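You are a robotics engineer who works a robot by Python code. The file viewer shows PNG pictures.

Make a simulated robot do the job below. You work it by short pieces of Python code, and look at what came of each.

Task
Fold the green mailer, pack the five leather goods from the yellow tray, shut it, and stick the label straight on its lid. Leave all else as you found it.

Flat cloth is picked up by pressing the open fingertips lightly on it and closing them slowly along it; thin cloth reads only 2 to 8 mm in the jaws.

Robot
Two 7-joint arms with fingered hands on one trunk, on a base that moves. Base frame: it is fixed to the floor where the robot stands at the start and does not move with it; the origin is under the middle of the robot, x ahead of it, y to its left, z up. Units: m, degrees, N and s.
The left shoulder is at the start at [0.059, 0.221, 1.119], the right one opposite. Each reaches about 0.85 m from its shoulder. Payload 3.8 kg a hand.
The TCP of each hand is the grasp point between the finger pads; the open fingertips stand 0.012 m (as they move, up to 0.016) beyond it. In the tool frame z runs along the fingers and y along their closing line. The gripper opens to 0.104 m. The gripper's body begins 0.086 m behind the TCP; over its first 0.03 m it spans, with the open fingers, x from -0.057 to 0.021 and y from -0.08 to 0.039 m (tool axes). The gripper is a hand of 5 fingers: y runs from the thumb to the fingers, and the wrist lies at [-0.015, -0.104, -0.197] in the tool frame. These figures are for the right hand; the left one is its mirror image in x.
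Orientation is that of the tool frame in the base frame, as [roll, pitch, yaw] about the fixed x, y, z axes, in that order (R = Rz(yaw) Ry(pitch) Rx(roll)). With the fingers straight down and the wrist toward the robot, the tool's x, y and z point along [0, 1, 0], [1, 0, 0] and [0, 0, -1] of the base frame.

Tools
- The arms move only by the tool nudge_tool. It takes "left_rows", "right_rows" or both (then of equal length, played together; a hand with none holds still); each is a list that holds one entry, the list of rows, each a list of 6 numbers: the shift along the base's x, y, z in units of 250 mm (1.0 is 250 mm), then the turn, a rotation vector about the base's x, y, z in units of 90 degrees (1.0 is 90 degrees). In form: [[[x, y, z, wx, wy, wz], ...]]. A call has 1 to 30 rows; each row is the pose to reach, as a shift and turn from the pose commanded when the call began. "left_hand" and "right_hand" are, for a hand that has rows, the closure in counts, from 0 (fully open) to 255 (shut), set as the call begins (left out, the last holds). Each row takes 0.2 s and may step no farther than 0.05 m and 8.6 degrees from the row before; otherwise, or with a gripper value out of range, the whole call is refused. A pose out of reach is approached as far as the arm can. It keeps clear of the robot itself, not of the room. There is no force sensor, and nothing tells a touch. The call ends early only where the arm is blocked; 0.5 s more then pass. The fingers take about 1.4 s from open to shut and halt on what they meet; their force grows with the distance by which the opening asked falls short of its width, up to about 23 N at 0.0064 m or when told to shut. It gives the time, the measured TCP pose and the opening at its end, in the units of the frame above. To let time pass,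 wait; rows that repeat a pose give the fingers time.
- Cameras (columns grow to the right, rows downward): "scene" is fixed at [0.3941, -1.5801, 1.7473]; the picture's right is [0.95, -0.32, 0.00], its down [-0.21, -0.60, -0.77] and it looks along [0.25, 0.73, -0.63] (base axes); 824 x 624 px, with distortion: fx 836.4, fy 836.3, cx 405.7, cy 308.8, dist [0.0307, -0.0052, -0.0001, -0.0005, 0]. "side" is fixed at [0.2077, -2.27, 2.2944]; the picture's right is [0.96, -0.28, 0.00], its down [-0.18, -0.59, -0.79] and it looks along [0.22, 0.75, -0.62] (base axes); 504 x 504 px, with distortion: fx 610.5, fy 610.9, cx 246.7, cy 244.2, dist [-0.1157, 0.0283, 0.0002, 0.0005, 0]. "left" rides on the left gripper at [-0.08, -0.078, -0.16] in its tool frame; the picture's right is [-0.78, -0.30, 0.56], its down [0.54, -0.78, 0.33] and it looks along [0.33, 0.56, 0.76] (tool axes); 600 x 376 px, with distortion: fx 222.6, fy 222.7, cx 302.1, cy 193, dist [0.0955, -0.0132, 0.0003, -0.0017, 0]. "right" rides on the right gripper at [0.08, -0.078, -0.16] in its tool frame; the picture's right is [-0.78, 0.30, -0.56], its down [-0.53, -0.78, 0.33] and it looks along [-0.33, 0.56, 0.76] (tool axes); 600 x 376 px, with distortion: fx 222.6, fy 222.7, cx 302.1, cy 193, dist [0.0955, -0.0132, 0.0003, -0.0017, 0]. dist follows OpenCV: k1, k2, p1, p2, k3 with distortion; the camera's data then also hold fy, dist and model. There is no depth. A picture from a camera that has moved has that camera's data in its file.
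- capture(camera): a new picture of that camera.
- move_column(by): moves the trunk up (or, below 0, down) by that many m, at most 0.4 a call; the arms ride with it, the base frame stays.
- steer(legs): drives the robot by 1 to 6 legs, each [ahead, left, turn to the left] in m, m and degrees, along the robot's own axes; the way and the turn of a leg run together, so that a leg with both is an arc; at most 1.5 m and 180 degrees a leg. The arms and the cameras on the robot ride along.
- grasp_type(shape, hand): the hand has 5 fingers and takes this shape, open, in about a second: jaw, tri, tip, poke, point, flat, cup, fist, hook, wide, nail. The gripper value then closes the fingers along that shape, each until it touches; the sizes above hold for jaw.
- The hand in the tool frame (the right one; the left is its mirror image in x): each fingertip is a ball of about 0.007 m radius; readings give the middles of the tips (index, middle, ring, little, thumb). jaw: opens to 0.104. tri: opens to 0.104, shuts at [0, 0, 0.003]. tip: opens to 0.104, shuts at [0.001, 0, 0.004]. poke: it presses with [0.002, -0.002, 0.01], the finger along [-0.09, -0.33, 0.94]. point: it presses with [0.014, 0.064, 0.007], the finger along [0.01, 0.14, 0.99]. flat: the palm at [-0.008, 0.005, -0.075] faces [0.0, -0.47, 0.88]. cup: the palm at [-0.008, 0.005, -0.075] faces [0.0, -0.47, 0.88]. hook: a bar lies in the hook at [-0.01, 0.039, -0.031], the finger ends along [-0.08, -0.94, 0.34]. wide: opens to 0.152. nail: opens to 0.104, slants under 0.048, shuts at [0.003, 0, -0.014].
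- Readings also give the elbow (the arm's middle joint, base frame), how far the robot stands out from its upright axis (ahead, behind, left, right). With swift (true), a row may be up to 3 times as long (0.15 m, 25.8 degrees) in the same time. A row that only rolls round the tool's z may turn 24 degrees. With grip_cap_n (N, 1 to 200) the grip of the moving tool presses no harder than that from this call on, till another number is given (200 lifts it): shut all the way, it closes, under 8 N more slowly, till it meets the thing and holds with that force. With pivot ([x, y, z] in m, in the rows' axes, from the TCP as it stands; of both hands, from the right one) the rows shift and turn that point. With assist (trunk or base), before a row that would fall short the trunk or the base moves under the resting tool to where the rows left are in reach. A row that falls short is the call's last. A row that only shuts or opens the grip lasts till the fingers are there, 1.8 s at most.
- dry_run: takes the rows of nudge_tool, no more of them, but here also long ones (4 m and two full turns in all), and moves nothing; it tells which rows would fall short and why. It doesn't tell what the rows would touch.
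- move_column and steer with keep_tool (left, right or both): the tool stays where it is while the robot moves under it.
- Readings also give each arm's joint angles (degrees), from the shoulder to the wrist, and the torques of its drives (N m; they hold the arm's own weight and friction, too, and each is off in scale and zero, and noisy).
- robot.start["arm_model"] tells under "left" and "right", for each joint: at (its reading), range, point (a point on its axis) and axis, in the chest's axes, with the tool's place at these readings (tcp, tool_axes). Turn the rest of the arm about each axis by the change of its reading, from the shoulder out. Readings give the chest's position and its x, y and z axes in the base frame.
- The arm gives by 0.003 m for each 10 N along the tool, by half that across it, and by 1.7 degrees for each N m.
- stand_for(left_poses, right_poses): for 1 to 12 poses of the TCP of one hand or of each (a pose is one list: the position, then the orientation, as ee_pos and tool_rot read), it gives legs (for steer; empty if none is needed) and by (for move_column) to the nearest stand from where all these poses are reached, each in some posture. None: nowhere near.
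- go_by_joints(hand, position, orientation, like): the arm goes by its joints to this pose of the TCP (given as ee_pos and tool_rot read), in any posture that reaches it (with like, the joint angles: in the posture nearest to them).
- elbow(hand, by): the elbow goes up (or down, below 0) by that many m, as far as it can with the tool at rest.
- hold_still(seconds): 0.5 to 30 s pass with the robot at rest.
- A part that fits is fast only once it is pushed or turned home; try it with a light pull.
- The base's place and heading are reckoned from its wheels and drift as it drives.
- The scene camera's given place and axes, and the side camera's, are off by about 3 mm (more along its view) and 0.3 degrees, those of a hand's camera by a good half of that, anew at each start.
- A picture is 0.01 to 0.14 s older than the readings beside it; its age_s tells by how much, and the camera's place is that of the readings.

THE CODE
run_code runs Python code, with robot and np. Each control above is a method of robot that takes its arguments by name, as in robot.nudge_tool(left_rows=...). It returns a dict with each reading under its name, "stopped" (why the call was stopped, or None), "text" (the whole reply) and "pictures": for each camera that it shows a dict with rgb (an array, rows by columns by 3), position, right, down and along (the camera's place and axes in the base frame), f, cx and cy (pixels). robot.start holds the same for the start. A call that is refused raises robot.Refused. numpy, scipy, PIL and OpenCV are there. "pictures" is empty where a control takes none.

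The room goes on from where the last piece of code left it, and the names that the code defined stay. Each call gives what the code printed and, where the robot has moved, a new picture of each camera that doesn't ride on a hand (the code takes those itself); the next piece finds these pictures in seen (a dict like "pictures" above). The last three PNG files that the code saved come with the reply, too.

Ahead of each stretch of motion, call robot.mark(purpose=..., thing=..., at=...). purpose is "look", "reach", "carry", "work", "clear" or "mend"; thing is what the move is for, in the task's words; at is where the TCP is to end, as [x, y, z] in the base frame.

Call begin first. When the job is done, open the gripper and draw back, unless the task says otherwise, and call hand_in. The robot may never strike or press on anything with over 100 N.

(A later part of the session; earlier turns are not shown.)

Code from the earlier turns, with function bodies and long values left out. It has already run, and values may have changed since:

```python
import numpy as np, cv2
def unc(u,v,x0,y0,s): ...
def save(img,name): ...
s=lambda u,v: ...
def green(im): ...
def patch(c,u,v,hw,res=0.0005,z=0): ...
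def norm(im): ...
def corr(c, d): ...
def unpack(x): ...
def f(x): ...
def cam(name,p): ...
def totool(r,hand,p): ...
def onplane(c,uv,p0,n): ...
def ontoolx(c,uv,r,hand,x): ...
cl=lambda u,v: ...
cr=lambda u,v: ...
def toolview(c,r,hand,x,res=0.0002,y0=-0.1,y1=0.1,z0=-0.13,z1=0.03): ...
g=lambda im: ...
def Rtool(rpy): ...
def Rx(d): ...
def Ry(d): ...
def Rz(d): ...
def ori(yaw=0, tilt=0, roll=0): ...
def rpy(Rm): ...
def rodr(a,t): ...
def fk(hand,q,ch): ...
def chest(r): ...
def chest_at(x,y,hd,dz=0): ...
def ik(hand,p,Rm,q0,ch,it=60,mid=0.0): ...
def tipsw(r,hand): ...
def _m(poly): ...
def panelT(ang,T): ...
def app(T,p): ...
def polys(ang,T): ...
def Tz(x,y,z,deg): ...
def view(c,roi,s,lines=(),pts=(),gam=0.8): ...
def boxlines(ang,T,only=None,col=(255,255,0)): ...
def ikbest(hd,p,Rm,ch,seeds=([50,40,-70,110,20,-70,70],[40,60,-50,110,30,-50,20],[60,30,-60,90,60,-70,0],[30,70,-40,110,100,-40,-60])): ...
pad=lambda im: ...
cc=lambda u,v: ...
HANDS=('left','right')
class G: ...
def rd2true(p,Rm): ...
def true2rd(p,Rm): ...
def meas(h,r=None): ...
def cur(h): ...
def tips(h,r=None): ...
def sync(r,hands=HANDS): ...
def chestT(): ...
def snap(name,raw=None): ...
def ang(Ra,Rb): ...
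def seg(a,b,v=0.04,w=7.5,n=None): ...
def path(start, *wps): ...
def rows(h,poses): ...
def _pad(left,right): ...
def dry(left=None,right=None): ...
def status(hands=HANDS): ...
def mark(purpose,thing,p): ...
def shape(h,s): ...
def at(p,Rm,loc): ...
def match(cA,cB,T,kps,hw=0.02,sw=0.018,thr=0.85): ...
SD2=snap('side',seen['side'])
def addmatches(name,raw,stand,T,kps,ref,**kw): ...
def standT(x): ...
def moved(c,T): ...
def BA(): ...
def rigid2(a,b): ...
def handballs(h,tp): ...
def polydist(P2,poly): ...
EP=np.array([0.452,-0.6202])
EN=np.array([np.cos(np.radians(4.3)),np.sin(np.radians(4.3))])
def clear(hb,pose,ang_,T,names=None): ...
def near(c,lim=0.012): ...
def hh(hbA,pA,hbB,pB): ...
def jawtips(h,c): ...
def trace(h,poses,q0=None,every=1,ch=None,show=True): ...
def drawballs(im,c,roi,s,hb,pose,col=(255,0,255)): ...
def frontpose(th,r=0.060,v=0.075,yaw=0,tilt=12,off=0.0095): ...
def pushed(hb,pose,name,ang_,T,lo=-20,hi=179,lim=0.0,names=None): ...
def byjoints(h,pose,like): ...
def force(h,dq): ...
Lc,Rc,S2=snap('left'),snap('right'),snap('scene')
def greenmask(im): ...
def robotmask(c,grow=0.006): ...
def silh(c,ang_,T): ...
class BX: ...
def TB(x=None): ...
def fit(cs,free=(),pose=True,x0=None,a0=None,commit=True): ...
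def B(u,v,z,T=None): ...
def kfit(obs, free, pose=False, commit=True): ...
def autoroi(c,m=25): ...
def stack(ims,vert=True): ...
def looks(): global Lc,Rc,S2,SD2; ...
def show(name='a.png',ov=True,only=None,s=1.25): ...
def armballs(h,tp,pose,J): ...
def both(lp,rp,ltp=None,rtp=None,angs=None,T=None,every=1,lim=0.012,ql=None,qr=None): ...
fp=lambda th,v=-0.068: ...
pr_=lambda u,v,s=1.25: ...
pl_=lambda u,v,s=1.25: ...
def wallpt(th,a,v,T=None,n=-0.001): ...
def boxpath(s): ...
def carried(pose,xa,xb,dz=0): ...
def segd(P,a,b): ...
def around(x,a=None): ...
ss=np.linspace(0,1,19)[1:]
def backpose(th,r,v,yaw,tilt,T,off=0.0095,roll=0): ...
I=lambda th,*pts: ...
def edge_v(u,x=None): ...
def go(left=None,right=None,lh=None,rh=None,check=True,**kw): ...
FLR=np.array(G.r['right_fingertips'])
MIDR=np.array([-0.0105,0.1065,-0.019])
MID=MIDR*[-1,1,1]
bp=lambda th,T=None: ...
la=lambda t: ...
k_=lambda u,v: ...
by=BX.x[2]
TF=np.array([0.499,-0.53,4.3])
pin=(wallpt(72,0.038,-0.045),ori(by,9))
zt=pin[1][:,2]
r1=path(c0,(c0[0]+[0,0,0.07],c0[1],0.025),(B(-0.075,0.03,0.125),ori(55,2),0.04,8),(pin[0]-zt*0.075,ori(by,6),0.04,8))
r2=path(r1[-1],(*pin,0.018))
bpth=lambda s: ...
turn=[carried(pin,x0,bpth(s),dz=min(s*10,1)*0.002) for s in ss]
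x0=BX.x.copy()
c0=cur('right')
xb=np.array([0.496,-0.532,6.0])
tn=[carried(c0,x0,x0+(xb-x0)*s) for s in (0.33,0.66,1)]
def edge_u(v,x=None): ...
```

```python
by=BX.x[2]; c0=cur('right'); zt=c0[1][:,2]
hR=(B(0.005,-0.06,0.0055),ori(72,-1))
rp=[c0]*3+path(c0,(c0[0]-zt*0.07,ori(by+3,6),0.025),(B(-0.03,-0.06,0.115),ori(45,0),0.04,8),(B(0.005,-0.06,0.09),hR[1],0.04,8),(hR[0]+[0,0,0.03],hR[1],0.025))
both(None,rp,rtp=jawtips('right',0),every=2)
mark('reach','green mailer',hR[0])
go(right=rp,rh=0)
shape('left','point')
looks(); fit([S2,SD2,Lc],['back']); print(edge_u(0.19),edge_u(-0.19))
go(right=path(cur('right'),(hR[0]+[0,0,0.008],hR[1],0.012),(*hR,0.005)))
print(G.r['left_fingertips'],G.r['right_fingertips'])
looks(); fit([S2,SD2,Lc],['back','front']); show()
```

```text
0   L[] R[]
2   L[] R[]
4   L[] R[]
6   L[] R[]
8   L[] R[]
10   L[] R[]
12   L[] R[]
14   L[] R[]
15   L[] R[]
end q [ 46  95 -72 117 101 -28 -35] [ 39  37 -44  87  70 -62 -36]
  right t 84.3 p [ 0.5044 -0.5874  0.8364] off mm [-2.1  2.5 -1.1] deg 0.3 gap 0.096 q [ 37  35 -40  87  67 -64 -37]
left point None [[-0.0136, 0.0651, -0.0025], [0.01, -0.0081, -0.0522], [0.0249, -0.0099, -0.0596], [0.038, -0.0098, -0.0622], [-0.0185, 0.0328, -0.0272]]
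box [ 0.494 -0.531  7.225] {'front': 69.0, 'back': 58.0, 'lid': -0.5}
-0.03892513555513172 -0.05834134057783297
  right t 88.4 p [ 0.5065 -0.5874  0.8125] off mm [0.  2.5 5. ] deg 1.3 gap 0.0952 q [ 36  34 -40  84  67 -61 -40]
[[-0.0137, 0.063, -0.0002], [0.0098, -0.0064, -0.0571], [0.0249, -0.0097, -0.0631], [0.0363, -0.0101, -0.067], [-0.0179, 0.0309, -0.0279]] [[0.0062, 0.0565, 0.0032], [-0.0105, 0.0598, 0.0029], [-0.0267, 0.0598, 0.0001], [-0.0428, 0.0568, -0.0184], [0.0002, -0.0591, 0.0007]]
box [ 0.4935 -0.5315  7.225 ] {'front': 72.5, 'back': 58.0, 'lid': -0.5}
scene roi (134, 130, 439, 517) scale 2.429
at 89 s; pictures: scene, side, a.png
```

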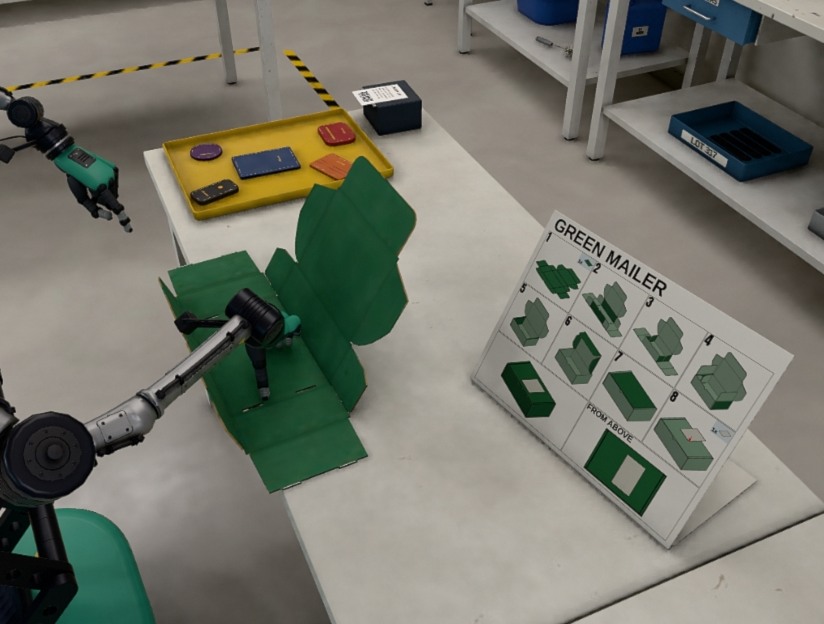

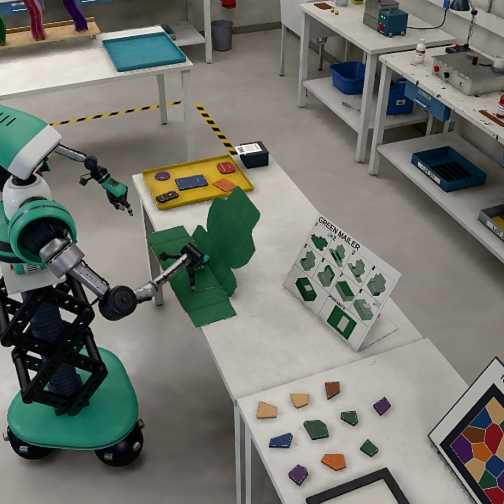

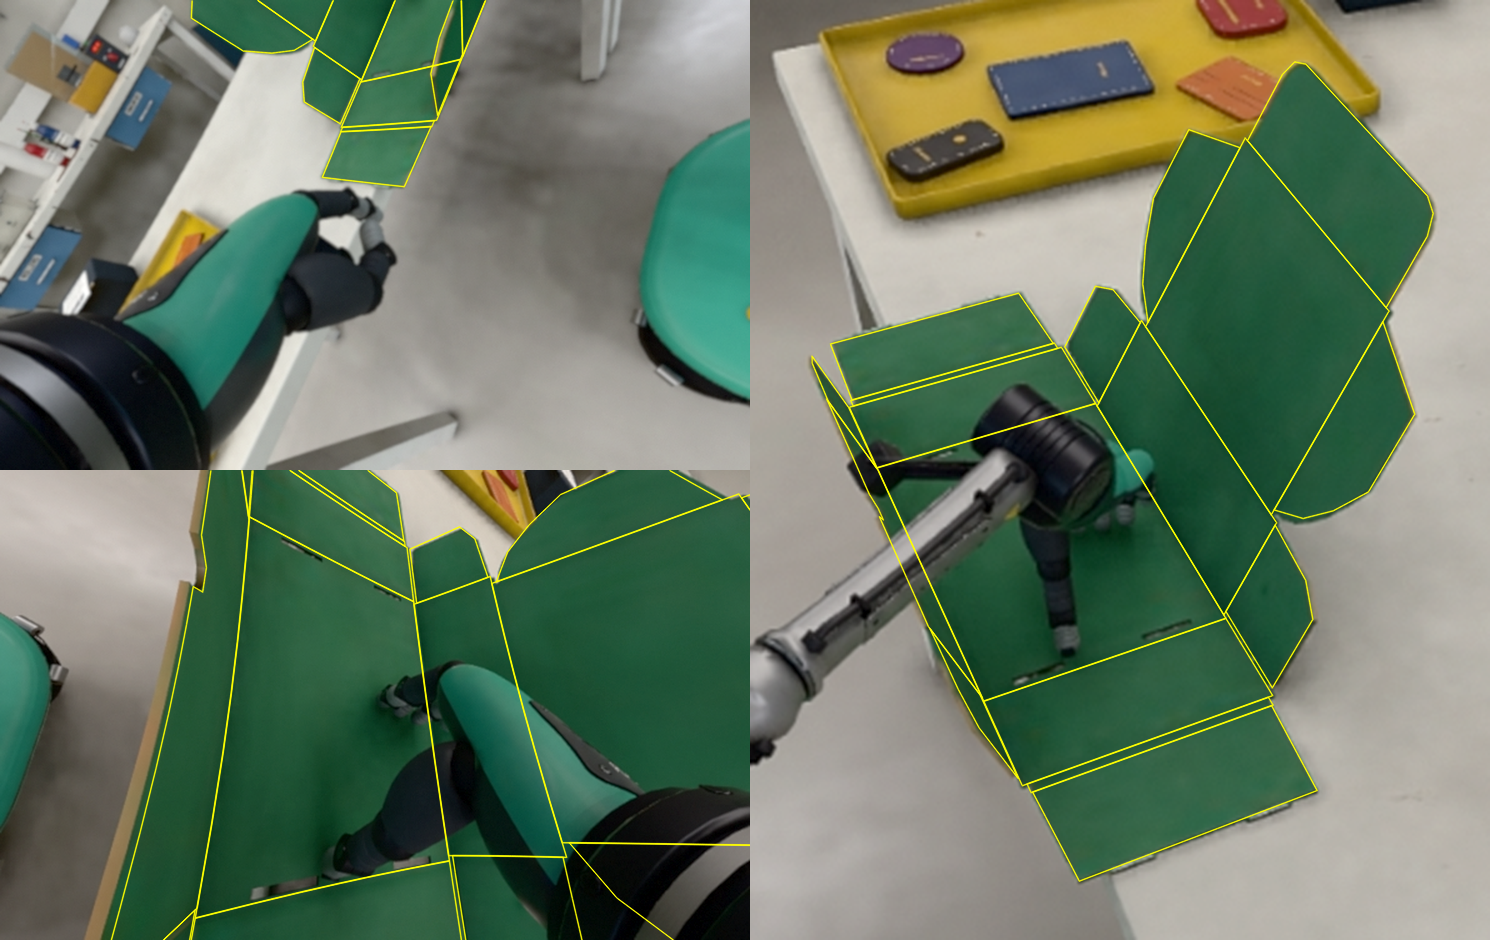

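```python
BX.a={'front':70,'back':58,'lid':0}; by=BX.x[2]
PT={'left':np.array(G.r['left_fingertips'])}; PT['right']=PT['left']*[-1,1,1]; IDX={h:PT[h][0] for h in HANDS}
SG={'L':1,'R':-1}; HD={'L':'left','R':'right'}
def touch(name,ang_,uv,off=0.0095,T=None):
    return app(panelT(ang_,TB() if T is None else T)[name],[uv[0],uv[1],-off])
def O(sd,yaw,tilt,roll=0): return ori(BX.x[2]+SG[sd]*yaw,tilt,SG[sd]*roll)   # yaw given for the left side, mirrored for the right
def earplan(sd):
    sg=SG[sd]; h=HD[sd]; ix=IDX[h]; A=dict(BX.a); W=[]
    def add(p,Rm,a,v=0.035): W.append((*at(p,Rm,ix),v,dict(a)))
    eb,ef='eb'+sd,'ef'+sd
    Rb=lambda ph:O(sd,I(ph,0,-52,120,-48),I(ph,0,-8,120,-8))
    pb=lambda ph:touch(eb,{**A,eb:ph},(0.082+I(ph,0,0.05,120,0.042),sg*(0.1225+I(ph,0,0.056,120,0.058))),I(ph,0,0.015,70,0.0095))
    add(B(0.135,sg*0.245,0.05),Rb(0),A,0.04); add(B(0.137,sg*0.195,0.036),Rb(0),A,0.028)
    for ph in (0,20,40,60,80,100,114,126): add(pb(ph),Rb(ph),{**A,eb:ph},0.02)
    A[eb]=58
    add(pb(100)+B(-0.012,sg*0.008,0.004)-B(0,0,0),Rb(100),{**A,eb:85},0.03); add(B(0.0,sg*0.185,0.075),O(sd,-45,-8),A,0.035)
    Rf=lambda ph:O(sd,I(ph,0,-25,130,-55),I(ph,0,0,130,-8))
    pf=lambda ph:touch(ef,{**A,ef:ph},(-0.082-I(ph,0,0.048,130,0.044),sg*(0.1225+0.056)),I(ph,0,0.011,60,0.0095))
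    add(B(-0.085,sg*0.225,0.075),O(sd,-32,-2),A,0.04); add(B(-0.125,sg*0.20,0.05),Rf(0),A,0.03)
    for ph in (0,20,40,60,80,100,118,134): add(pf(ph),Rf(ph),{**A,ef:ph},0.02)
    A[ef]=62
    add(pf(105)+B(0.008,sg*0.012,0.002)-B(0,0,0),Rf(110),{**A,ef:88},0.03); add(B(-0.04,sg*0.195,0.06),O(sd,-40,2),A,0.035)
    return W,A
W,A1=earplan('L')
both([w[:2] for w in W],None,angs=[w[3] for w in W],lim=0.005)
hbP=handballs('left',PT['left']); save(stack([drawballs(view(Lc,(200,80,400,260),3.5),Lc,(200,80,400,260),3.5,(hbP[0][[i for i,n in enumerate(hbP[1]) if n[:2] in('th','id')]],),meas('left')),drawballs(view(S2,(40,130,160,245),5.5),S2,(40,130,160,245),5.5,hbP,meas('left'))],False),'a.png')
```

```text
0   L[] R[base:idx3 -6 table:idx3 -4]
1   L[] R[base:idx3 -6 table:idx3 -4]
2   L[ebL:idx2 -8] R[base:idx3 -6 table:idx3 -4]
3   L[ebL:idx2 -7] R[base:idx3 -6 table:idx3 -4]
4   L[ebL:idx2 -6] R[base:idx3 -6 table:idx3 -4]
5   L[ebL:idx2 -4] R[base:idx3 -6 table:idx3 -4]
6   L[ebL:idx2 -0] R[base:idx3 -6 table:idx3 -4]
7   L[ebL:idx3 0] R[base:idx3 -6 table:idx3 -4]
8   L[ebL:idx3 0] R[base:idx3 -6 table:idx3 -4]
9   L[ebL:idx3 0] R[base:idx3 -6 table:idx3 -4]
10   L[ebL:idx3 -8] R[base:idx3 -6 table:idx3 -4]
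11   L[] R[base:idx3 -6 table:idx3 -4]
12   L[] R[base:idx3 -6 table:idx3 -4]
13   L[] R[base:idx3 -6 table:idx3 -4]
14   L[efL:idx2 -1] R[base:idx3 -6 table:idx3 -4]
15   L[efL:idx2 -1] R[base:idx3 -6 table:idx3 -4]
16   L[efL:idx2 -1] R[base:idx3 -6 table:idx3 -4]
17   L[efL:idx2 -0] R[base:idx3 -6 table:idx3 -4]
18   L[efL:idx3 0] R[base:idx3 -6 table:idx3 -4]
19   L[efL:idx3 0] R[base:idx3 -6 table:idx3 -4]
20   L[efL:idx3 0] R[base:idx3 -6 table:idx3 -4]
21   L[efL:idx3 0] R[base:idx3 -6 table:idx3 -4]
22   L[efL:idx3 -5] R[base:idx3 -6 table:idx3 -4]
23   L[] R[base:idx3 -6 table:idx3 -4]
end q [ 48  66 -68 115  60 -40   9] [ 39  36 -46  82  71 -59 -39]
at 89 s; pictures: a.png
```

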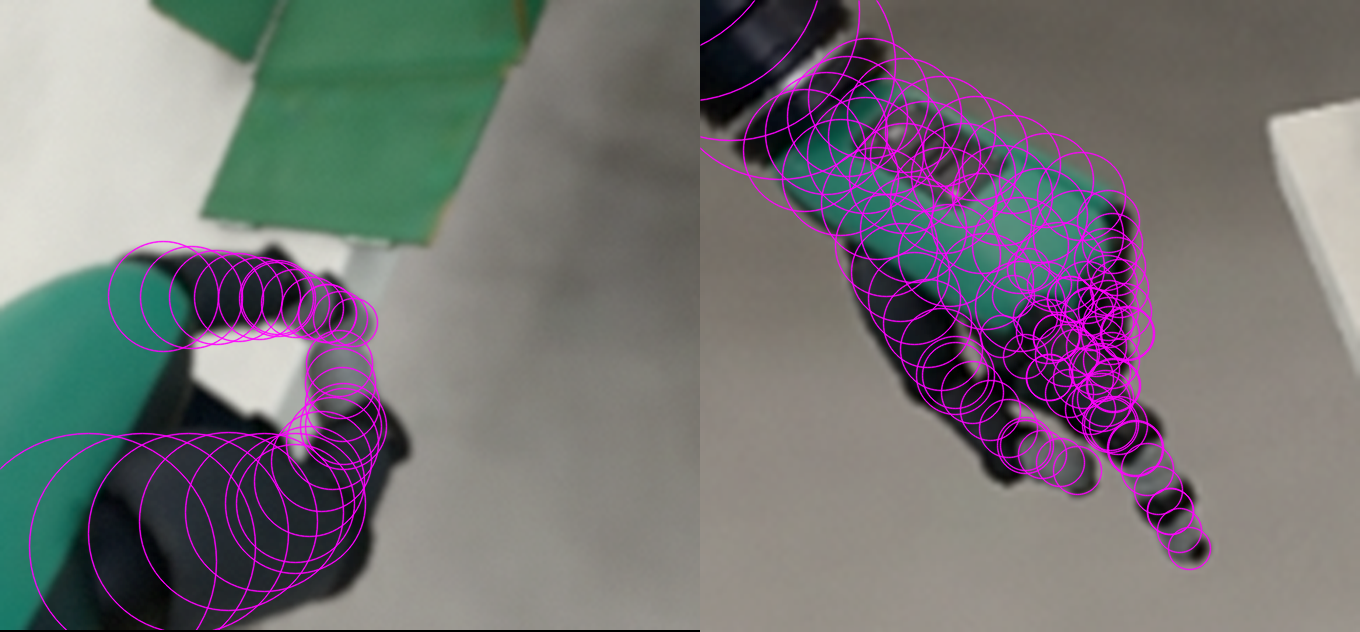

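```python
def flow(h,W): return path(cur(h),*[w[:3] for w in W])
mark('work','green mailer: back left ear',W[9][0])
lp=flow('left',W[:10]); print(len(lp))
go(left=lp)
looks(); print(np.round(app(np.linalg.inv(TB()),tips('left'))[0],4)); BX.a.update(ebL=120); show()
```

```text
17
  left t 92.5 p [ 0.5018 -0.3769  0.8743] off mm [-0.5  0.6  0.3] deg 0.9 gap 0.0 q [ 75  35 -88  83  77 -51  -2]
[0.0588 0.0981 0.0638]
scene roi (132, 129, 438, 517) scale 2.423
at 93 s; pictures: scene, side, a.png
```

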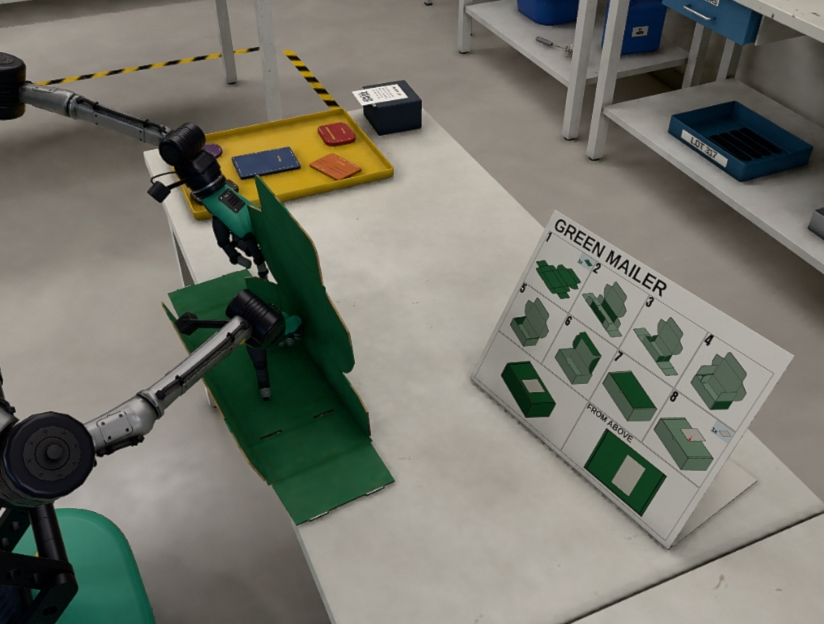

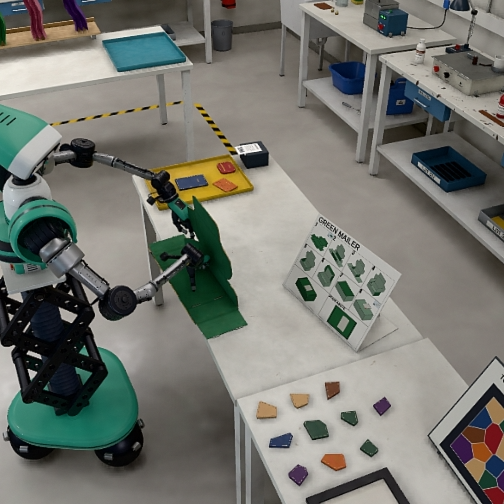

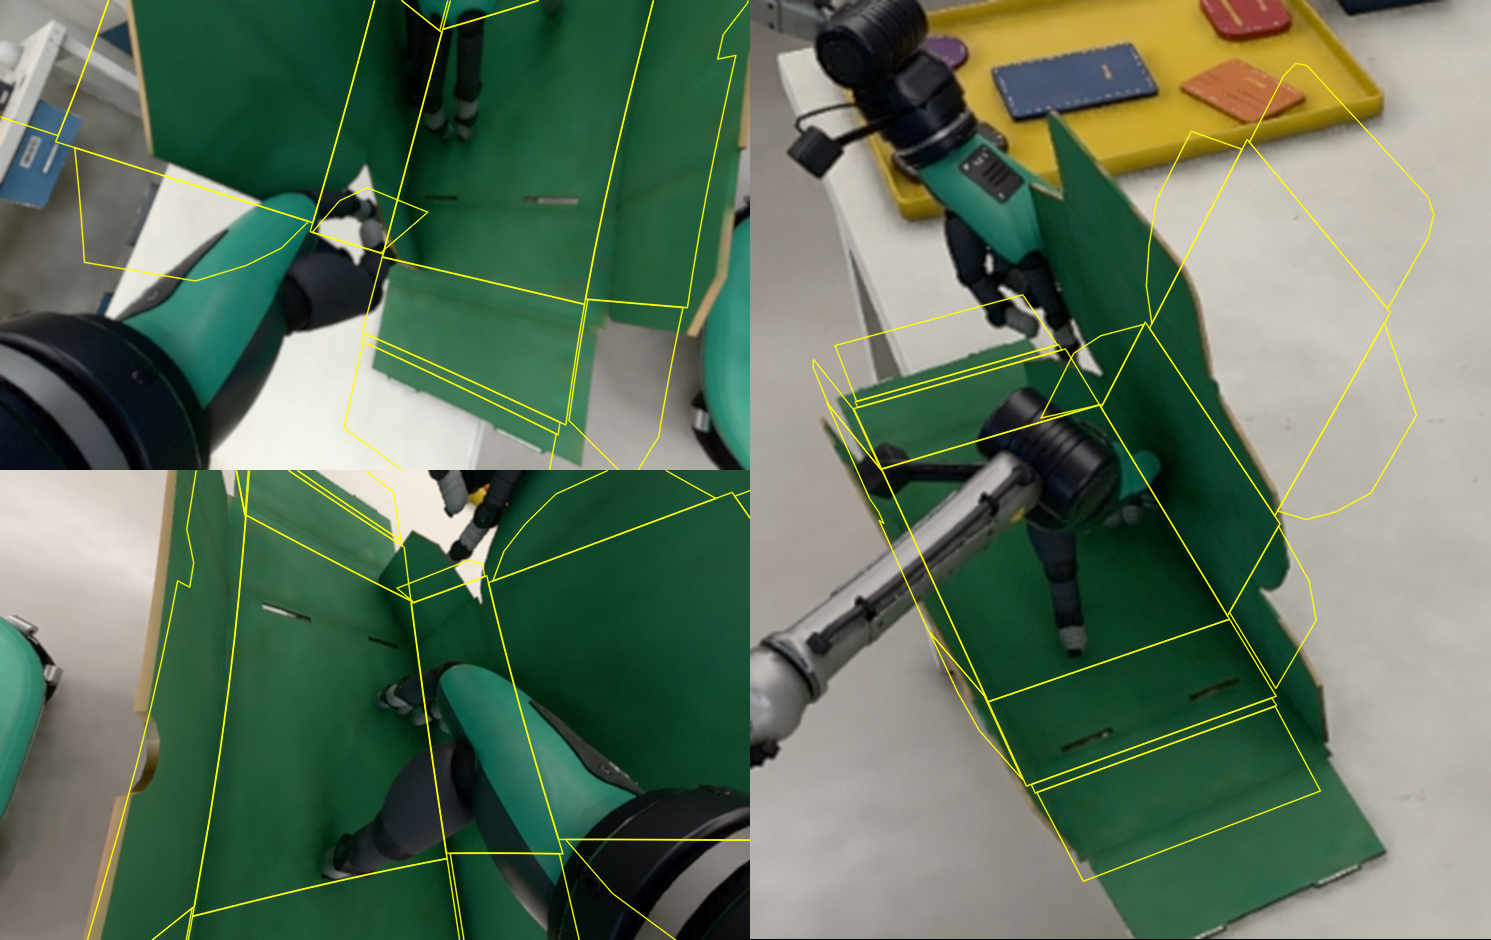

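```python
status(); print(G.r['right_fingertips'],G.r['left_fingertips'],G.r['right_joint torques'])
ps_=lambda u,v,roi=(132,129),s=2.423:unc(u-750,v,roi[0],roi[1],s)
BX.a=dict(front=68,back=85,lid=0,ebL=20)
kfit([(S2,'base',(0.043,-0.119),ps_(1214,689)),(S2,'base',(-0.043,-0.119),ps_(1086,740)),(S2,'inR',(0.075,-0.286),ps_(1385,853)),(Lc,'base',(-0.043,0.119),pl_(551,201)),(Lc,'inL',(0.075,0.286),pl_(374,369)),(Rc,'base',(-0.043,0.119),pr_(286,612)),
 (S2,'wingL',(0.288,0.183),ps_(1030,183)),(Rc,'ebL',(0.141,0.199),pr_(412,531)),(Rc,'lid',(0.160,0.116),pr_(481,601)),(S2,'lid',(0.16,-0.116),ps_(1260,590))],['back','ebL','lid'],pose=True)
show(); print(near(clear(hbP,meas('left'),BX.a,TB()),0.03)); print(np.round(app(np.linalg.inv(TB()),tips('left'))[0],4),np.round(app(np.linalg.inv(TB()),tips('right')),4),edge_u(0.19),edge_u(-0.19))
```

```text
left t 92.5 p [ 0.5018 -0.3769  0.8743] off mm [-0.5  0.6  0.3] deg 0.9 gap 0.0 q [ 75  35 -88  83  77 -51  -2]
  right t 92.5 p [ 0.5087 -0.59    0.8136] off mm [ 2.2 -0.1  6.1] deg 1.8 gap 0.0964 q [ 35  34 -40  84  67 -60 -40]
[[0.0062, 0.0565, 0.0032], [-0.012, 0.0628, 0.0039], [-0.0267, 0.0598, 0.0001], [-0.0434, 0.0555, -0.0186], [0.0002, -0.0591, 0.0007]] [[-0.0139, 0.0615, 0.0003], [0.0098, -0.0064, -0.0571], [0.0249, -0.0097, -0.0631], [0.0363, -0.0101, -0.067], [-0.0179, 0.0309, -0.0279]] [5.69, 1.23, 1.75, 3.0, -0.11, -0.55, -0.05]
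box [ 0.5    -0.5942 10.28  ] {'front': 68.0, 'back': 90.3, 'lid': 7.2, 'ebL': 29.9} res [-1.   0.1 -0.4  0.  -0.8 -0.5 -1.2 -1.8  1.  -1.7  0.5 -0.4 -0.3 -0.7  0.  -1.  -2.3  2.  -0.9 -5.6]
scene roi (134, 150, 417, 549) scale 2.356
wingL:mid1 -5 ebL:idx3 -3 back:idx3 29
[0.0687 0.1577 0.0638] [[ 0.0312  0.0551  0.0088]
 [ 0.0501  0.0518  0.0084]
 [ 0.0615  0.0421  0.0124]
 [ 0.0737  0.0303  0.0314]
 [-0.0193 -0.0491  0.0104]] -0.030200033654209608 -0.07000558968756357
at 93 s; pictures: a.png
```

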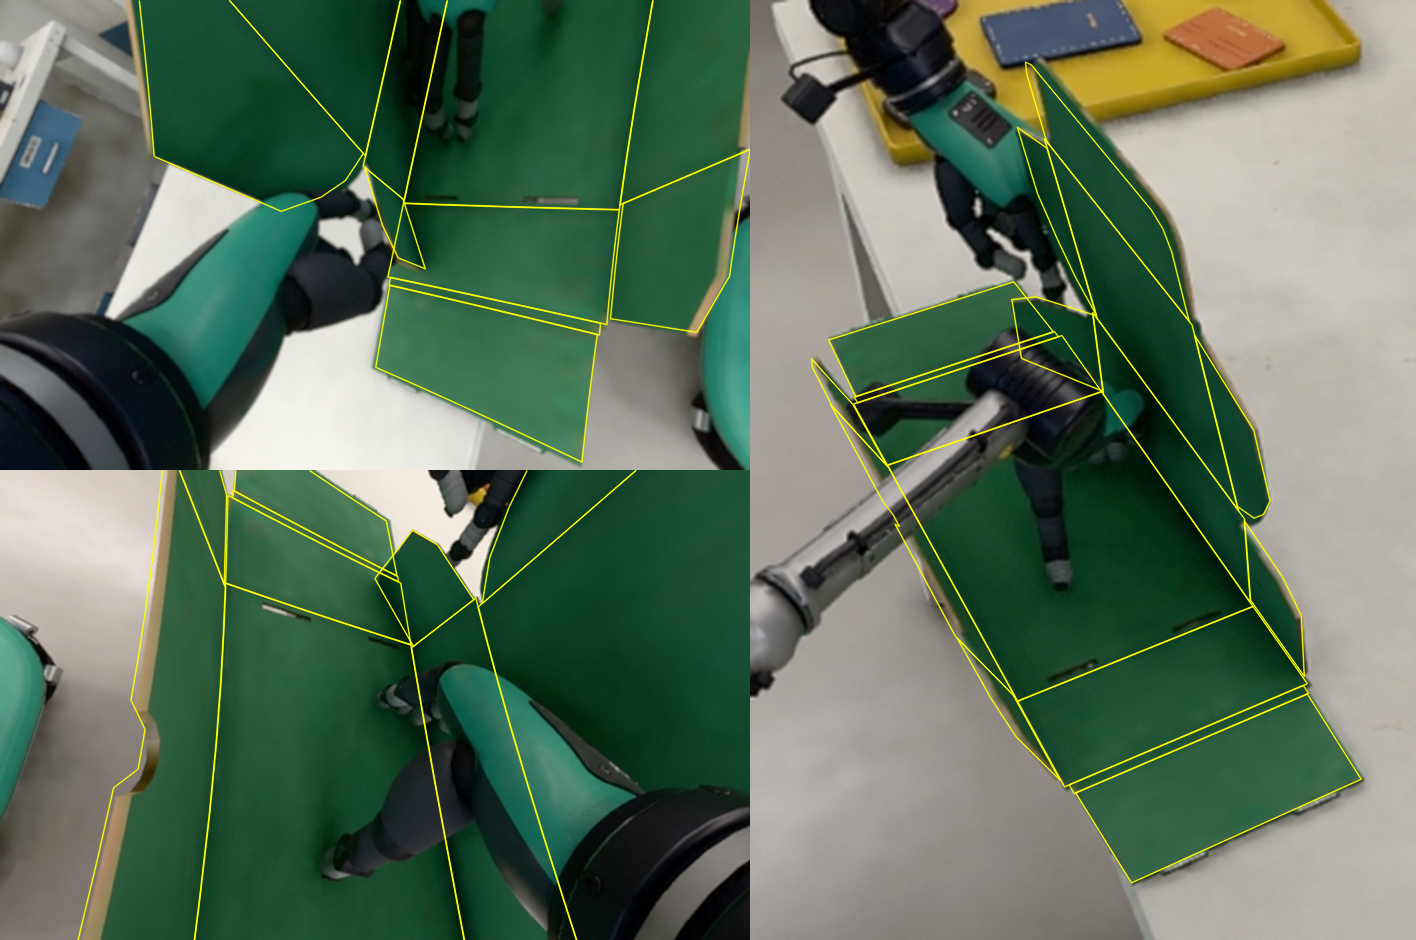

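```python
BX.a.update(lid=2)
def sim(h,hb,poses,sd,wall,th0,phimax=0,k=0.003,My=0.045,verbose=True):
    ear=('eb' if wall=='back' else 'ef')+sd; th,ph=BX.a[wall],BX.a.get(ear,0); out=[]
    for i,pose in enumerate(poses):
        best=None
        for t in np.arange(40,95,2.):
            a={**BX.a,wall:t}; p=pushed(hb,pose,ear,a,TB(),lo=-10,hi=150) if True else 0
            r=0.48*phimax; p=max(p,r); ke=My/max(phimax-r,5)
            E=0.5*k*(t-th0)**2+(0.5*ke*(p-r)**2 if p<=phimax else 0.5*ke*(phimax-r)**2+My*(p-phimax))
            if p<=r+0.1 and t!=th0 and abs(t-th0)>1.5: continue
            if best is None or E<best[0]: best=(E,t,p)
        _,th,ph=best; phimax=max(phimax,ph); a={**BX.a,wall:th,ear:ph}; out.append(a)
        if verbose: print(i,th,ph,near(clear(hb,pose,a,TB()),0.02),'| wall+15:',near(clear(hb,pose,{**a,wall:min(th+15,93)},TB(),['wing'+sd,'lid']),0.01))
    return out
PP=[((0.052,0.172,0.052),-58,0),((0.032,0.163,0.045),-58,6),((0.027,0.138,0.044),-58,10),((0.038,0.112,0.050),-56,10),((0.058,0.094,0.056),-52,10)]
Wb=[(*at(B(*p),O('L',y,t),IDX['left']),0.018) for p,y,t in PP]
aa=sim('left',hbP,[w[:2] for w in Wb],'L','back',62,30)
both([w[:2] for w in Wb],None,angs=aa,lim=0.0)
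```

```text
0 64.0 55.0 ebL:idx2 0 | wall+15: 
1 66.0 65.0 ebL:idx3 0 | wall+15: 
2 62.0 85.0 ebL:idx3 0 | wall+15: 
3 60.0 108.0 ebL:idx3 0 | wall+15: 
4 54.0 128.0 ebL:idx3 0 | wall+15: 
0   L[] R[base:mid3 -7 table:mid3 -5]
1   L[] R[base:mid3 -7 table:mid3 -5]
2   L[] R[base:mid3 -7 table:mid3 -5]
3 hh 42 idx3/mid1  L[] R[base:mid3 -7 table:mid3 -5]
4 hh 26 idx3/mid1  L[] R[base:mid3 -7 table:mid3 -5]
end q [ 60  36 -79  88  61 -33   3] [ 37  35 -42  83  68 -61 -40]
at 93 s; pictures: none, as the robot has not moved
```

```python
mark('mend','green mailer: back left ear',Wb[-1][0])
go(left=flow('left',Wb))
looks(); BX.a.update(back=56,ebL=125,lid=0); fit([S2,SD2],['back']); show(ov=True,only=['ebL','back','base'])
```

```text
left t 94.8 p [ 0.5033 -0.4415  0.8494] off mm [ 0.2 -1.7  2.5] deg 0.4 gap 0.0 q [ 65  36 -84  88  63 -31   6]
box [ 0.5    -0.5962 12.73  ] {'front': 68.0, 'back': 57.5, 'lid': 0.0, 'ebL': 125.0}
scene roi (130, 143, 457, 548) scale 2.294
at 95 s; pictures: scene, side, a.png
```

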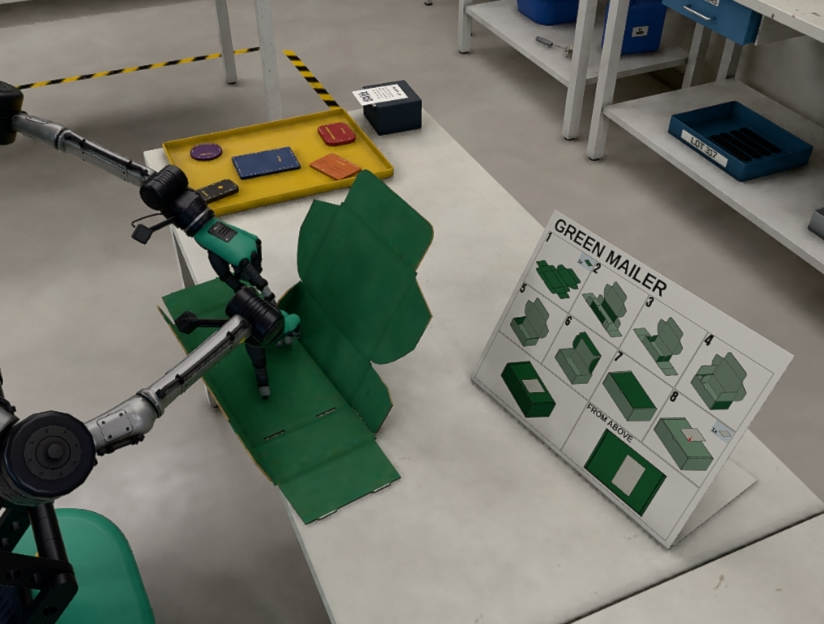

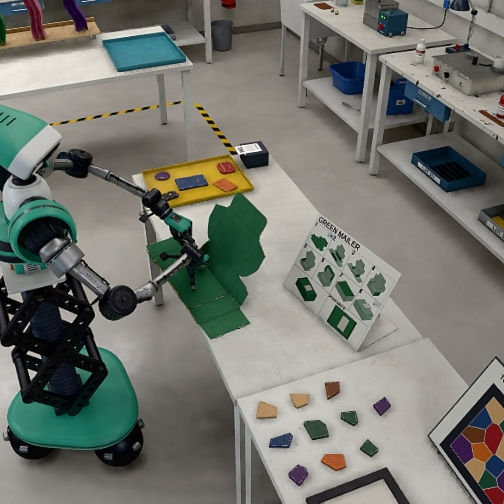

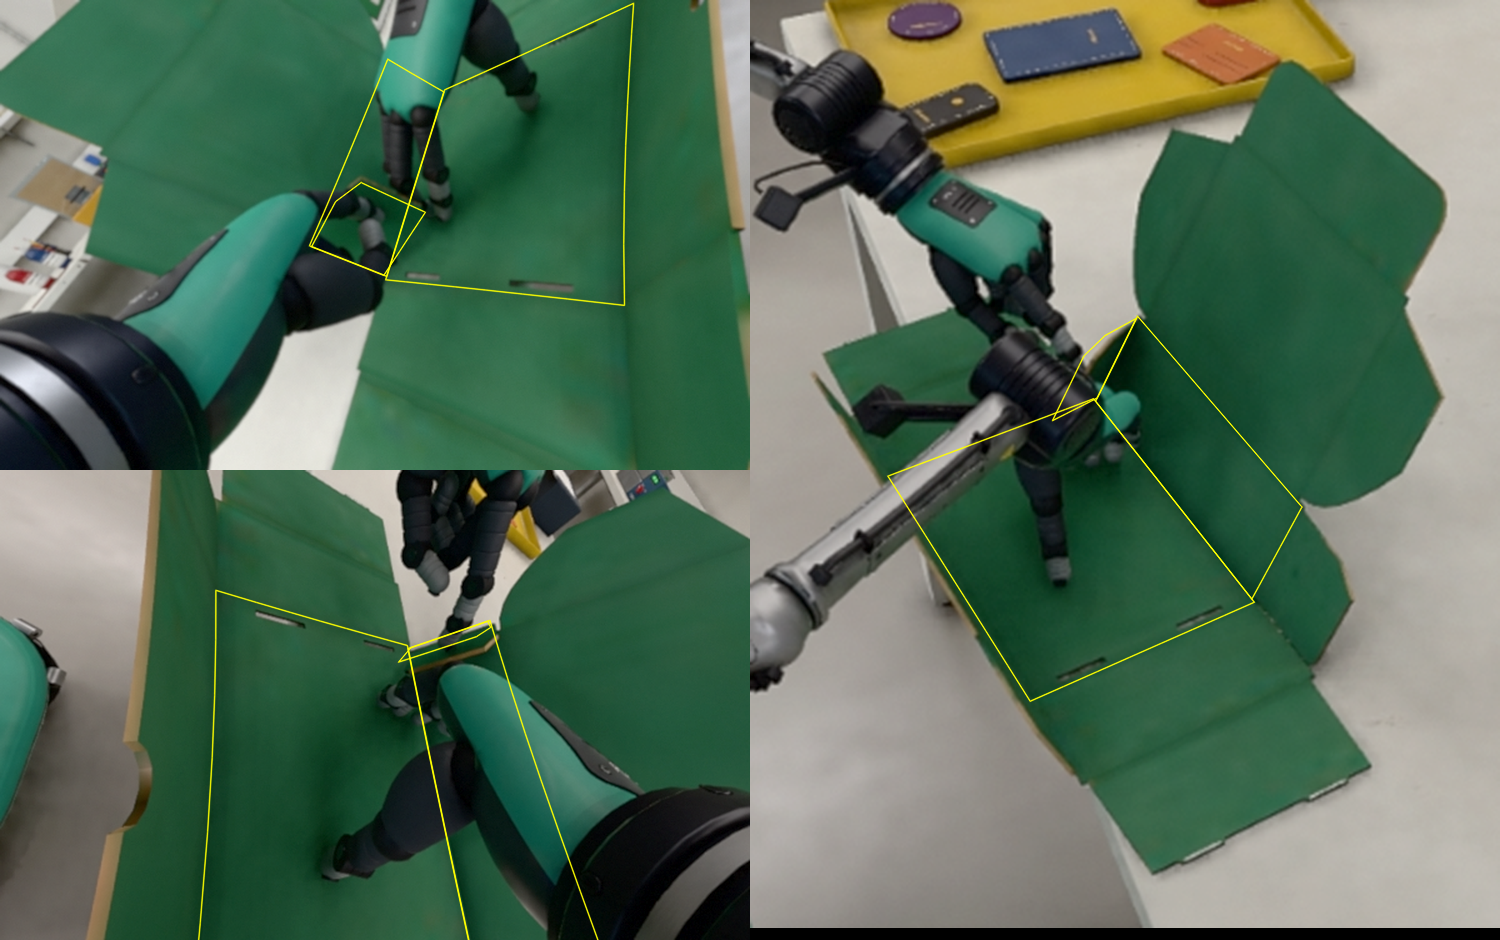

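```python
BX.a.update(ebL=62,back=58,front=68)
def frontear(sd):
    sg=SG[sd]; ix=IDX[HD[sd]]; ef='ef'+sd; W=[]
    Rf=lambda ph:O(sd,I(ph,0,-22,135,-60),I(ph,0,14,135,6))
    pf=lambda ph:touch(ef,{'front':I(ph,0,74,45,76,90,68,135,61),ef:ph},(-0.082-I(ph,0,0.038,135,0.036),sg*(0.1225+0.058)))
    for ph in (-12,10,32,54,76,98,118,136): W.append((*at(pf(ph),Rf(ph),ix),0.02))
    return W
ix=IDX['left']
W0=[(*at(B(0.04,0.135,0.05),O('L',-55,10),ix),0.03),(*at(B(0.015,0.195,0.058),O('L',-50,10),ix),0.035),(*at(B(-0.06,0.232,0.06),O('L',-35,12),ix),0.04),(*at(B(-0.118,0.212,0.045),O('L',-24,14),ix),0.03)]
Wf=frontear('L')
both([w[:2] for w in W0],None,lim=0.012)
aa=sim('left',hbP,[w[:2] for w in Wf],'L','front',68,0); both([w[:2] for w in Wf],None,angs=aa,lim=0.0,every=7)
```

```text
0   L[ebL:idx2 10] R[base:mid3 -6 table:mid3 -4 back:lit3 11]
1   L[] R[base:mid3 -6 table:mid3 -4 back:lit3 11]
2   L[] R[base:mid3 -6 table:mid3 -4 back:lit3 11]
3   L[] R[base:mid3 -6 table:mid3 -4 back:lit3 11]
end q [ 19  62 -70 137 -15 -56  72] [ 37  34 -42  83  68 -61 -40]
0 68.0 0.0 efL:idx3 8 | wall+15: 
1 76.0 9.0 efL:idx3 0 | wall+15: 
2 76.0 32.0 efL:idx3 0 | wall+15: 
3 72.0 55.0 efL:idx3 0 | wall+15: 
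4 70.0 76.0 efL:idx3 0 | wall+15: 
5 66.0 98.0 efL:idx3 0 | wall+15: 
6 60.0 117.0 efL:idx3 0 | wall+15: 
7 60.0 136.0 efL:idx3 1 | wall+15: 
0   L[] R[base:mid3 -6 table:mid3 -4]
7   L[efL:idx3 -0] R[base:mid3 -6 table:mid3 -4]
end q [ 54  44 -79 111  48 -42  15] [ 37  35 -43  83  69 -60 -40]
at 95 s; pictures: none, as the robot has not moved
```

```python
mark('work','green mailer: front left ear',Wf[-1][0])
lp=flow('left',W0+Wf); print(len(lp)); go(left=lp)
looks(); BX.a.update(front=62,efL=132); fit([S2,SD2],['back']); show(ov=True,only=['ebL','efL','front','base'])
```

```text
18
  left t 99.9 p [ 0.3901 -0.4694  0.8503] off mm [-1.5 -0.9  0.8] deg 0.3 gap 0.0 q [ 58  44 -83 111  48 -41  17]
box [ 0.502  -0.5982 12.38  ] {'front': 62.0, 'back': 58.0, 'lid': 0.0, 'ebL': 62.0, 'efL': 132.0}
scene roi (138, 143, 458, 549) scale 2.315
at 100 s; pictures: scene, side, a.png
```

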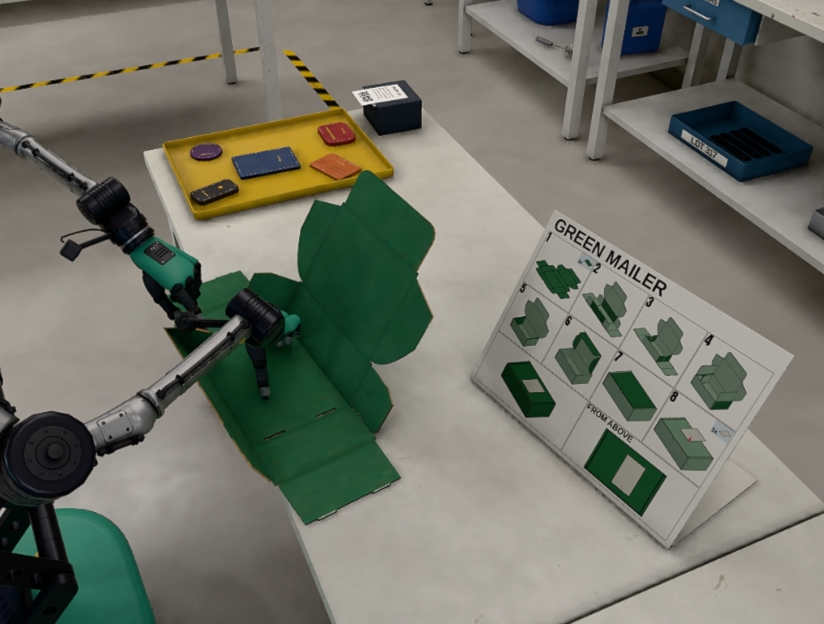

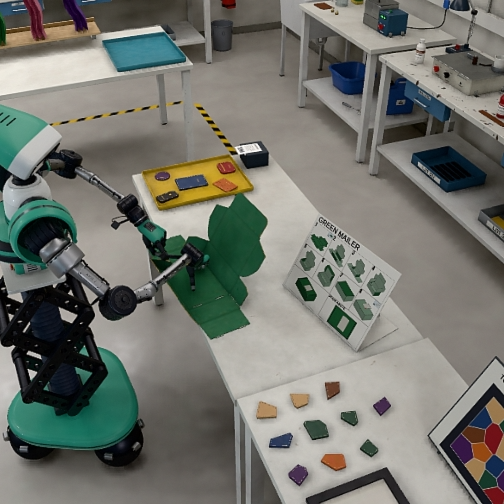

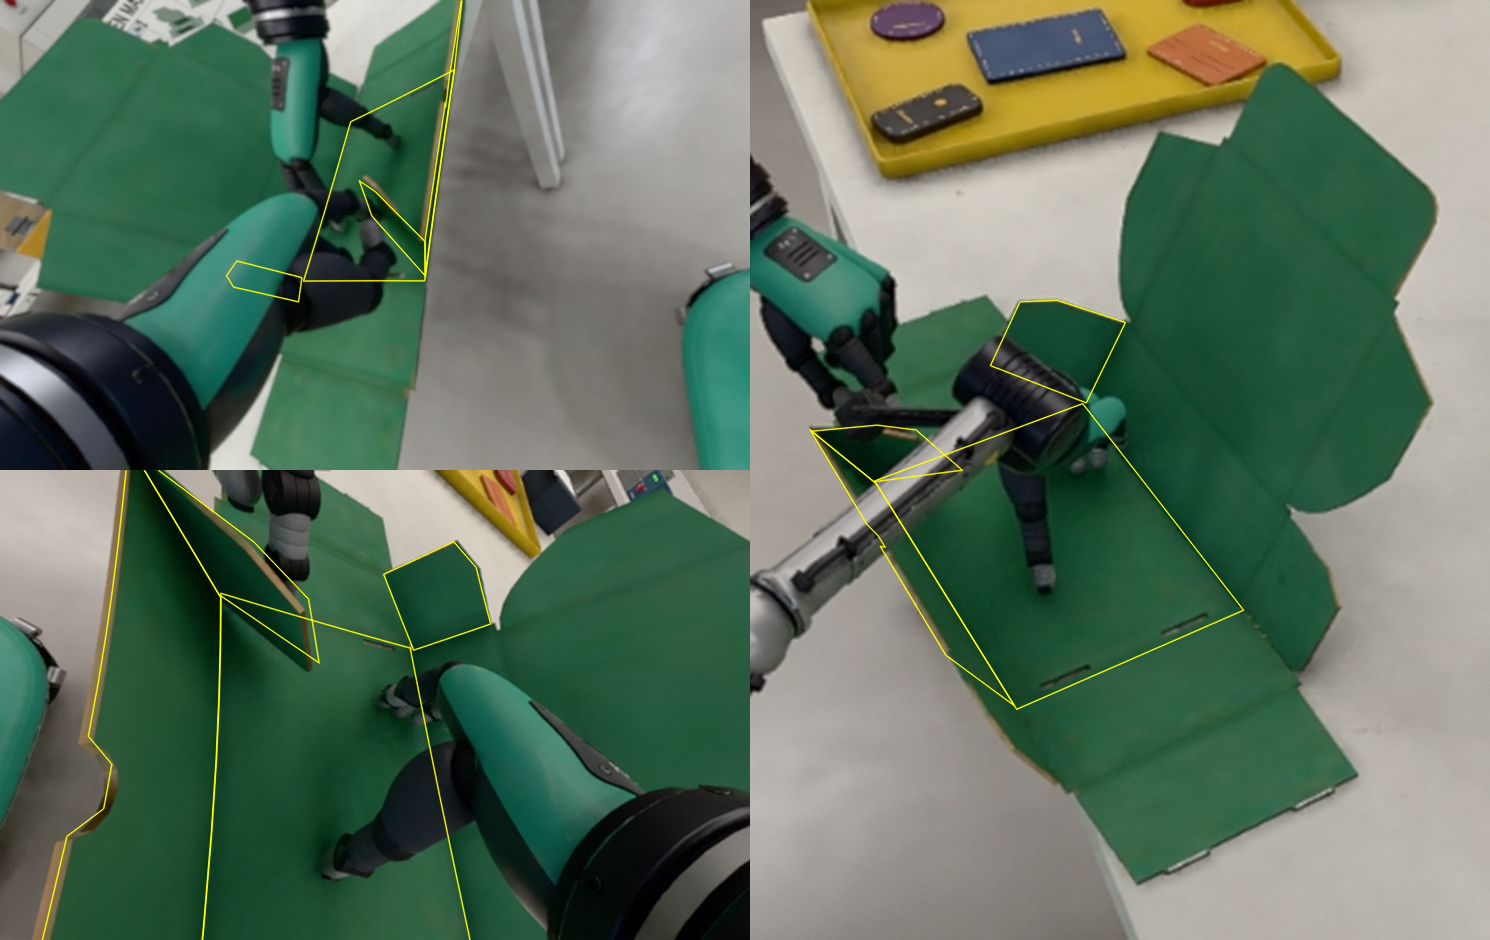

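```python
BX.a.update(front=68,efL=63,ebL=62,back=58); print([round(edge_u(v),3) for v in (0.27,0.16,-0.16,-0.27)])
MIDH={'left':MID,'right':MIDR}; FL={'left':FLR*[-1,1,1],'right':FLR}
def innerplan(sd,u0):
    sg=SG[sd]; ix=IDX[HD[sd]]; W=[]; A=[]
    for d in (-28,-12,5,25,45,65,85,103,118,131):
        a={**BX.a,'top'+sd:d}; u=I(d,5,u0,85,-0.025)
        W.append((*at(touch('in'+sd,a,(u,sg*0.263)),O(sd,I(d,0,-22,110,-62),I(d,0,32,131,8)),ix),0.018)); A.append({**a,'top'+sd:max(d,0)})
    return W,A
Wi,Ai=innerplan('L',-0.052)
Wl=[(*at(B(-0.035,0.13,0.055),O('L',-58,8),ix),0.028),(*at(B(-0.045,0.20,0.055),O('L',-45,12),ix),0.035),(*at(B(-0.112,0.262,0.03),O('L',-25,24),ix),0.04),(*at(B(-0.108,0.265,-0.03),O('L',-22,32),ix),0.03),(*Wi[0][:2],0.025)]
hO=at(B(0.006,0.158,-0.003),O('R',-86,-3),MIDR)
c0=cur('right'); upR=at(B(0.006,0.085,0.05),O('R',-84,-3),MIDR)
r1=[c0]*4+path(c0,(*upR,0.025)); r2=path(upR,(*at(B(0.006,0.12,0.024),hO[1],MIDR),0.022),(*at(B(0.006,0.155,0.016),hO[1],MIDR),0.018),(*hO,0.007))
lp=flow('left',Wl); print(len(lp),len(r1)); both(lp,r1,every=2,lim=0.008)
both([lp[-1]],r2,rtp=FLR,lim=0.008); both([w[:2] for w in Wi],[hO],rtp=FLR,angs=Ai,lim=0.003)
```

```text
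[np.float64(-0.014), np.float64(-0.029), np.float64(-0.075), np.float64(-0.09)]
12 8
0   L[efL:mid1 -8] R[base:mid3 -7 table:mid3 -5]
2   L[] R[base:mid3 -7 table:mid3 -5]
4   L[] R[base:mid3 0 table:mid3 2]
6   L[] R[]
8   L[] R[]
10   L[] R[]
11   L[inL:idx1 0] R[]
end q [ -4  46 -48 104 -68 -28 105] [ 45  39 -47  80  84 -74 -64]
0   L[inL:idx1 0] R[]
1   L[inL:idx1 0] R[]
2   L[inL:idx1 0] R[]
3   L[inL:idx1 0] R[efL:idx3 7]
4   L[inL:idx1 0] R[outL:mid3 3 table:mid3 5 efL:idx3 8]
5   L[inL:idx1 0] R[outL:mid3 -4 table:mid3 -2]
6   L[inL:idx1 0] R[table:mid3 -7 outL:mid3 -6 base:lit3 8]
end q [-17  34 -29 104 -66 -14  89] [ 44  28 -51  72  78 -69 -65]
0   L[inL:idx1 0] R[table:mid3 -7 outL:mid3 -6]
1   L[inL:idx2 -9] R[table:mid3 -7 outL:mid3 -6]
2   L[inL:idx2 -8] R[table:mid3 -7 outL:mid3 -6]
3   L[inL:idx2 -8] R[table:mid3 -7 outL:mid3 -6]
4   L[inL:idx2 -7] R[table:mid3 -7 outL:mid3 -6]
5   L[inL:idx3 -0] R[table:mid3 -7 outL:mid3 -6]
6   L[inL:idx3 -0] R[table:mid3 -7 outL:mid3 -6]
7   L[inL:idx3 -0] R[table:mid3 -7 outL:mid3 -6]
8 hh 48 idx3/idx2  L[inL:idx3 -0] R[table:mid3 -7 outL:mid3 -6]
9 hh 35 idx3/idx2  L[inL:idx3 -0] R[table:mid3 -7 outL:mid3 -6]
end q [ 101   45 -135  106   69   -6   16] [ 45  28 -52  72  78 -68 -65]
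at 100 s; pictures: none, as the robot has not moved
```

```python
def innerplan(sd,u0):
    sg=SG[sd]; ix=IDX[HD[sd]]; W=[]; A=[]
    for d in (-36,-18,0,22,44,65,85,103,118,131):
        a={**BX.a,'top'+sd:d}; u=I(d,5,u0,85,-0.028)
        p=touch('in'+sd,{**a,'top'+sd:max(d,0)},(u,sg*0.263))+[0,0,min(d,0)*0.00095]
        W.append((*at(p,O(sd,I(d,0,-12,110,-38),I(d,0,28,131,4)),ix),0.018)); A.append({**a,'top'+sd:max(d,0)})
    return W,A
Wi,Ai=innerplan('L',-0.055)
Wl=[(*at(B(-0.035,0.13,0.055),O('L',-56,8),ix),0.028),(*at(B(-0.045,0.20,0.058),O('L',-40,10),ix),0.035),(*at(B(-0.112,0.258,0.03),O('L',-18,20),ix),0.04),(*at(B(-0.106,0.263,-0.038),O('L',-12,28),ix),0.03),(*Wi[0][:2],0.025)]
lp=flow('left',Wl); Q=both(lp,r1,every=4,lim=0.008); both([w[:2] for w in Wi],[hO],rtp=FLR,angs=Ai,lim=0.003,ql=Q['left'],every=3)
mark('reach','green mailer: left inner wall',Wi[0][0])
go(left=lp,right=r1); shape('right','flat')
looks(); fit([S2,SD2],['back']); show(only=['ebL','efL','front','base','outL','inL'])
```

```text
0   L[efL:mid1 -7] R[base:mid3 -7 table:mid3 -5]
4   L[] R[base:mid3 0 table:mid3 2]
8   L[] R[]
11   L[inL:idx1 6] R[]
end q [  4  48 -60 108 -54 -45 100] [ 45  39 -47  80  84 -74 -64]
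0   L[] R[table:mid3 -7 outL:mid3 -6]
3   L[inL:idx2 -8] R[table:mid3 -7 outL:mid3 -6]
6   L[inL:idx3 -0] R[table:mid3 -7 outL:mid3 -6]
9 hh 36 idx3/idx2  L[inL:idx3 -0] R[table:mid3 -7 outL:mid3 -6]
end q [ 43  51 -68 118  31 -51  36] [ 45  28 -52  72  78 -68 -65]
  left t 103.8 p [ 0.335  -0.3426  0.7308] off mm [-1.3 -2.8  2.3] deg 0.3 gap 0.0 q [ 10  50 -68 108 -52 -48 103]
  right t 103.8 p [ 0.4924 -0.6203  0.8375] off mm [ 1.2  1.4 -1.1] deg 0.4 gap 0.0958 q [ 42  36 -41  80  79 -77 -65]
right flat None [[0.011, 0.0928, -0.0215], [-0.0098, 0.1038, -0.0173], [-0.0311, 0.0939, -0.0209], [-0.0529, 0.0726, -0.0319], [0.0481, 0.0521, -0.0449]]
box [ 0.501  -0.5972 12.205 ] {'front': 68.0, 'back': 57.5, 'lid': 0.0, 'ebL': 62.0, 'efL': 63.0}
scene roi (137, 144, 458, 549) scale 2.321
at 105 s; pictures: scene, side, a.png
```

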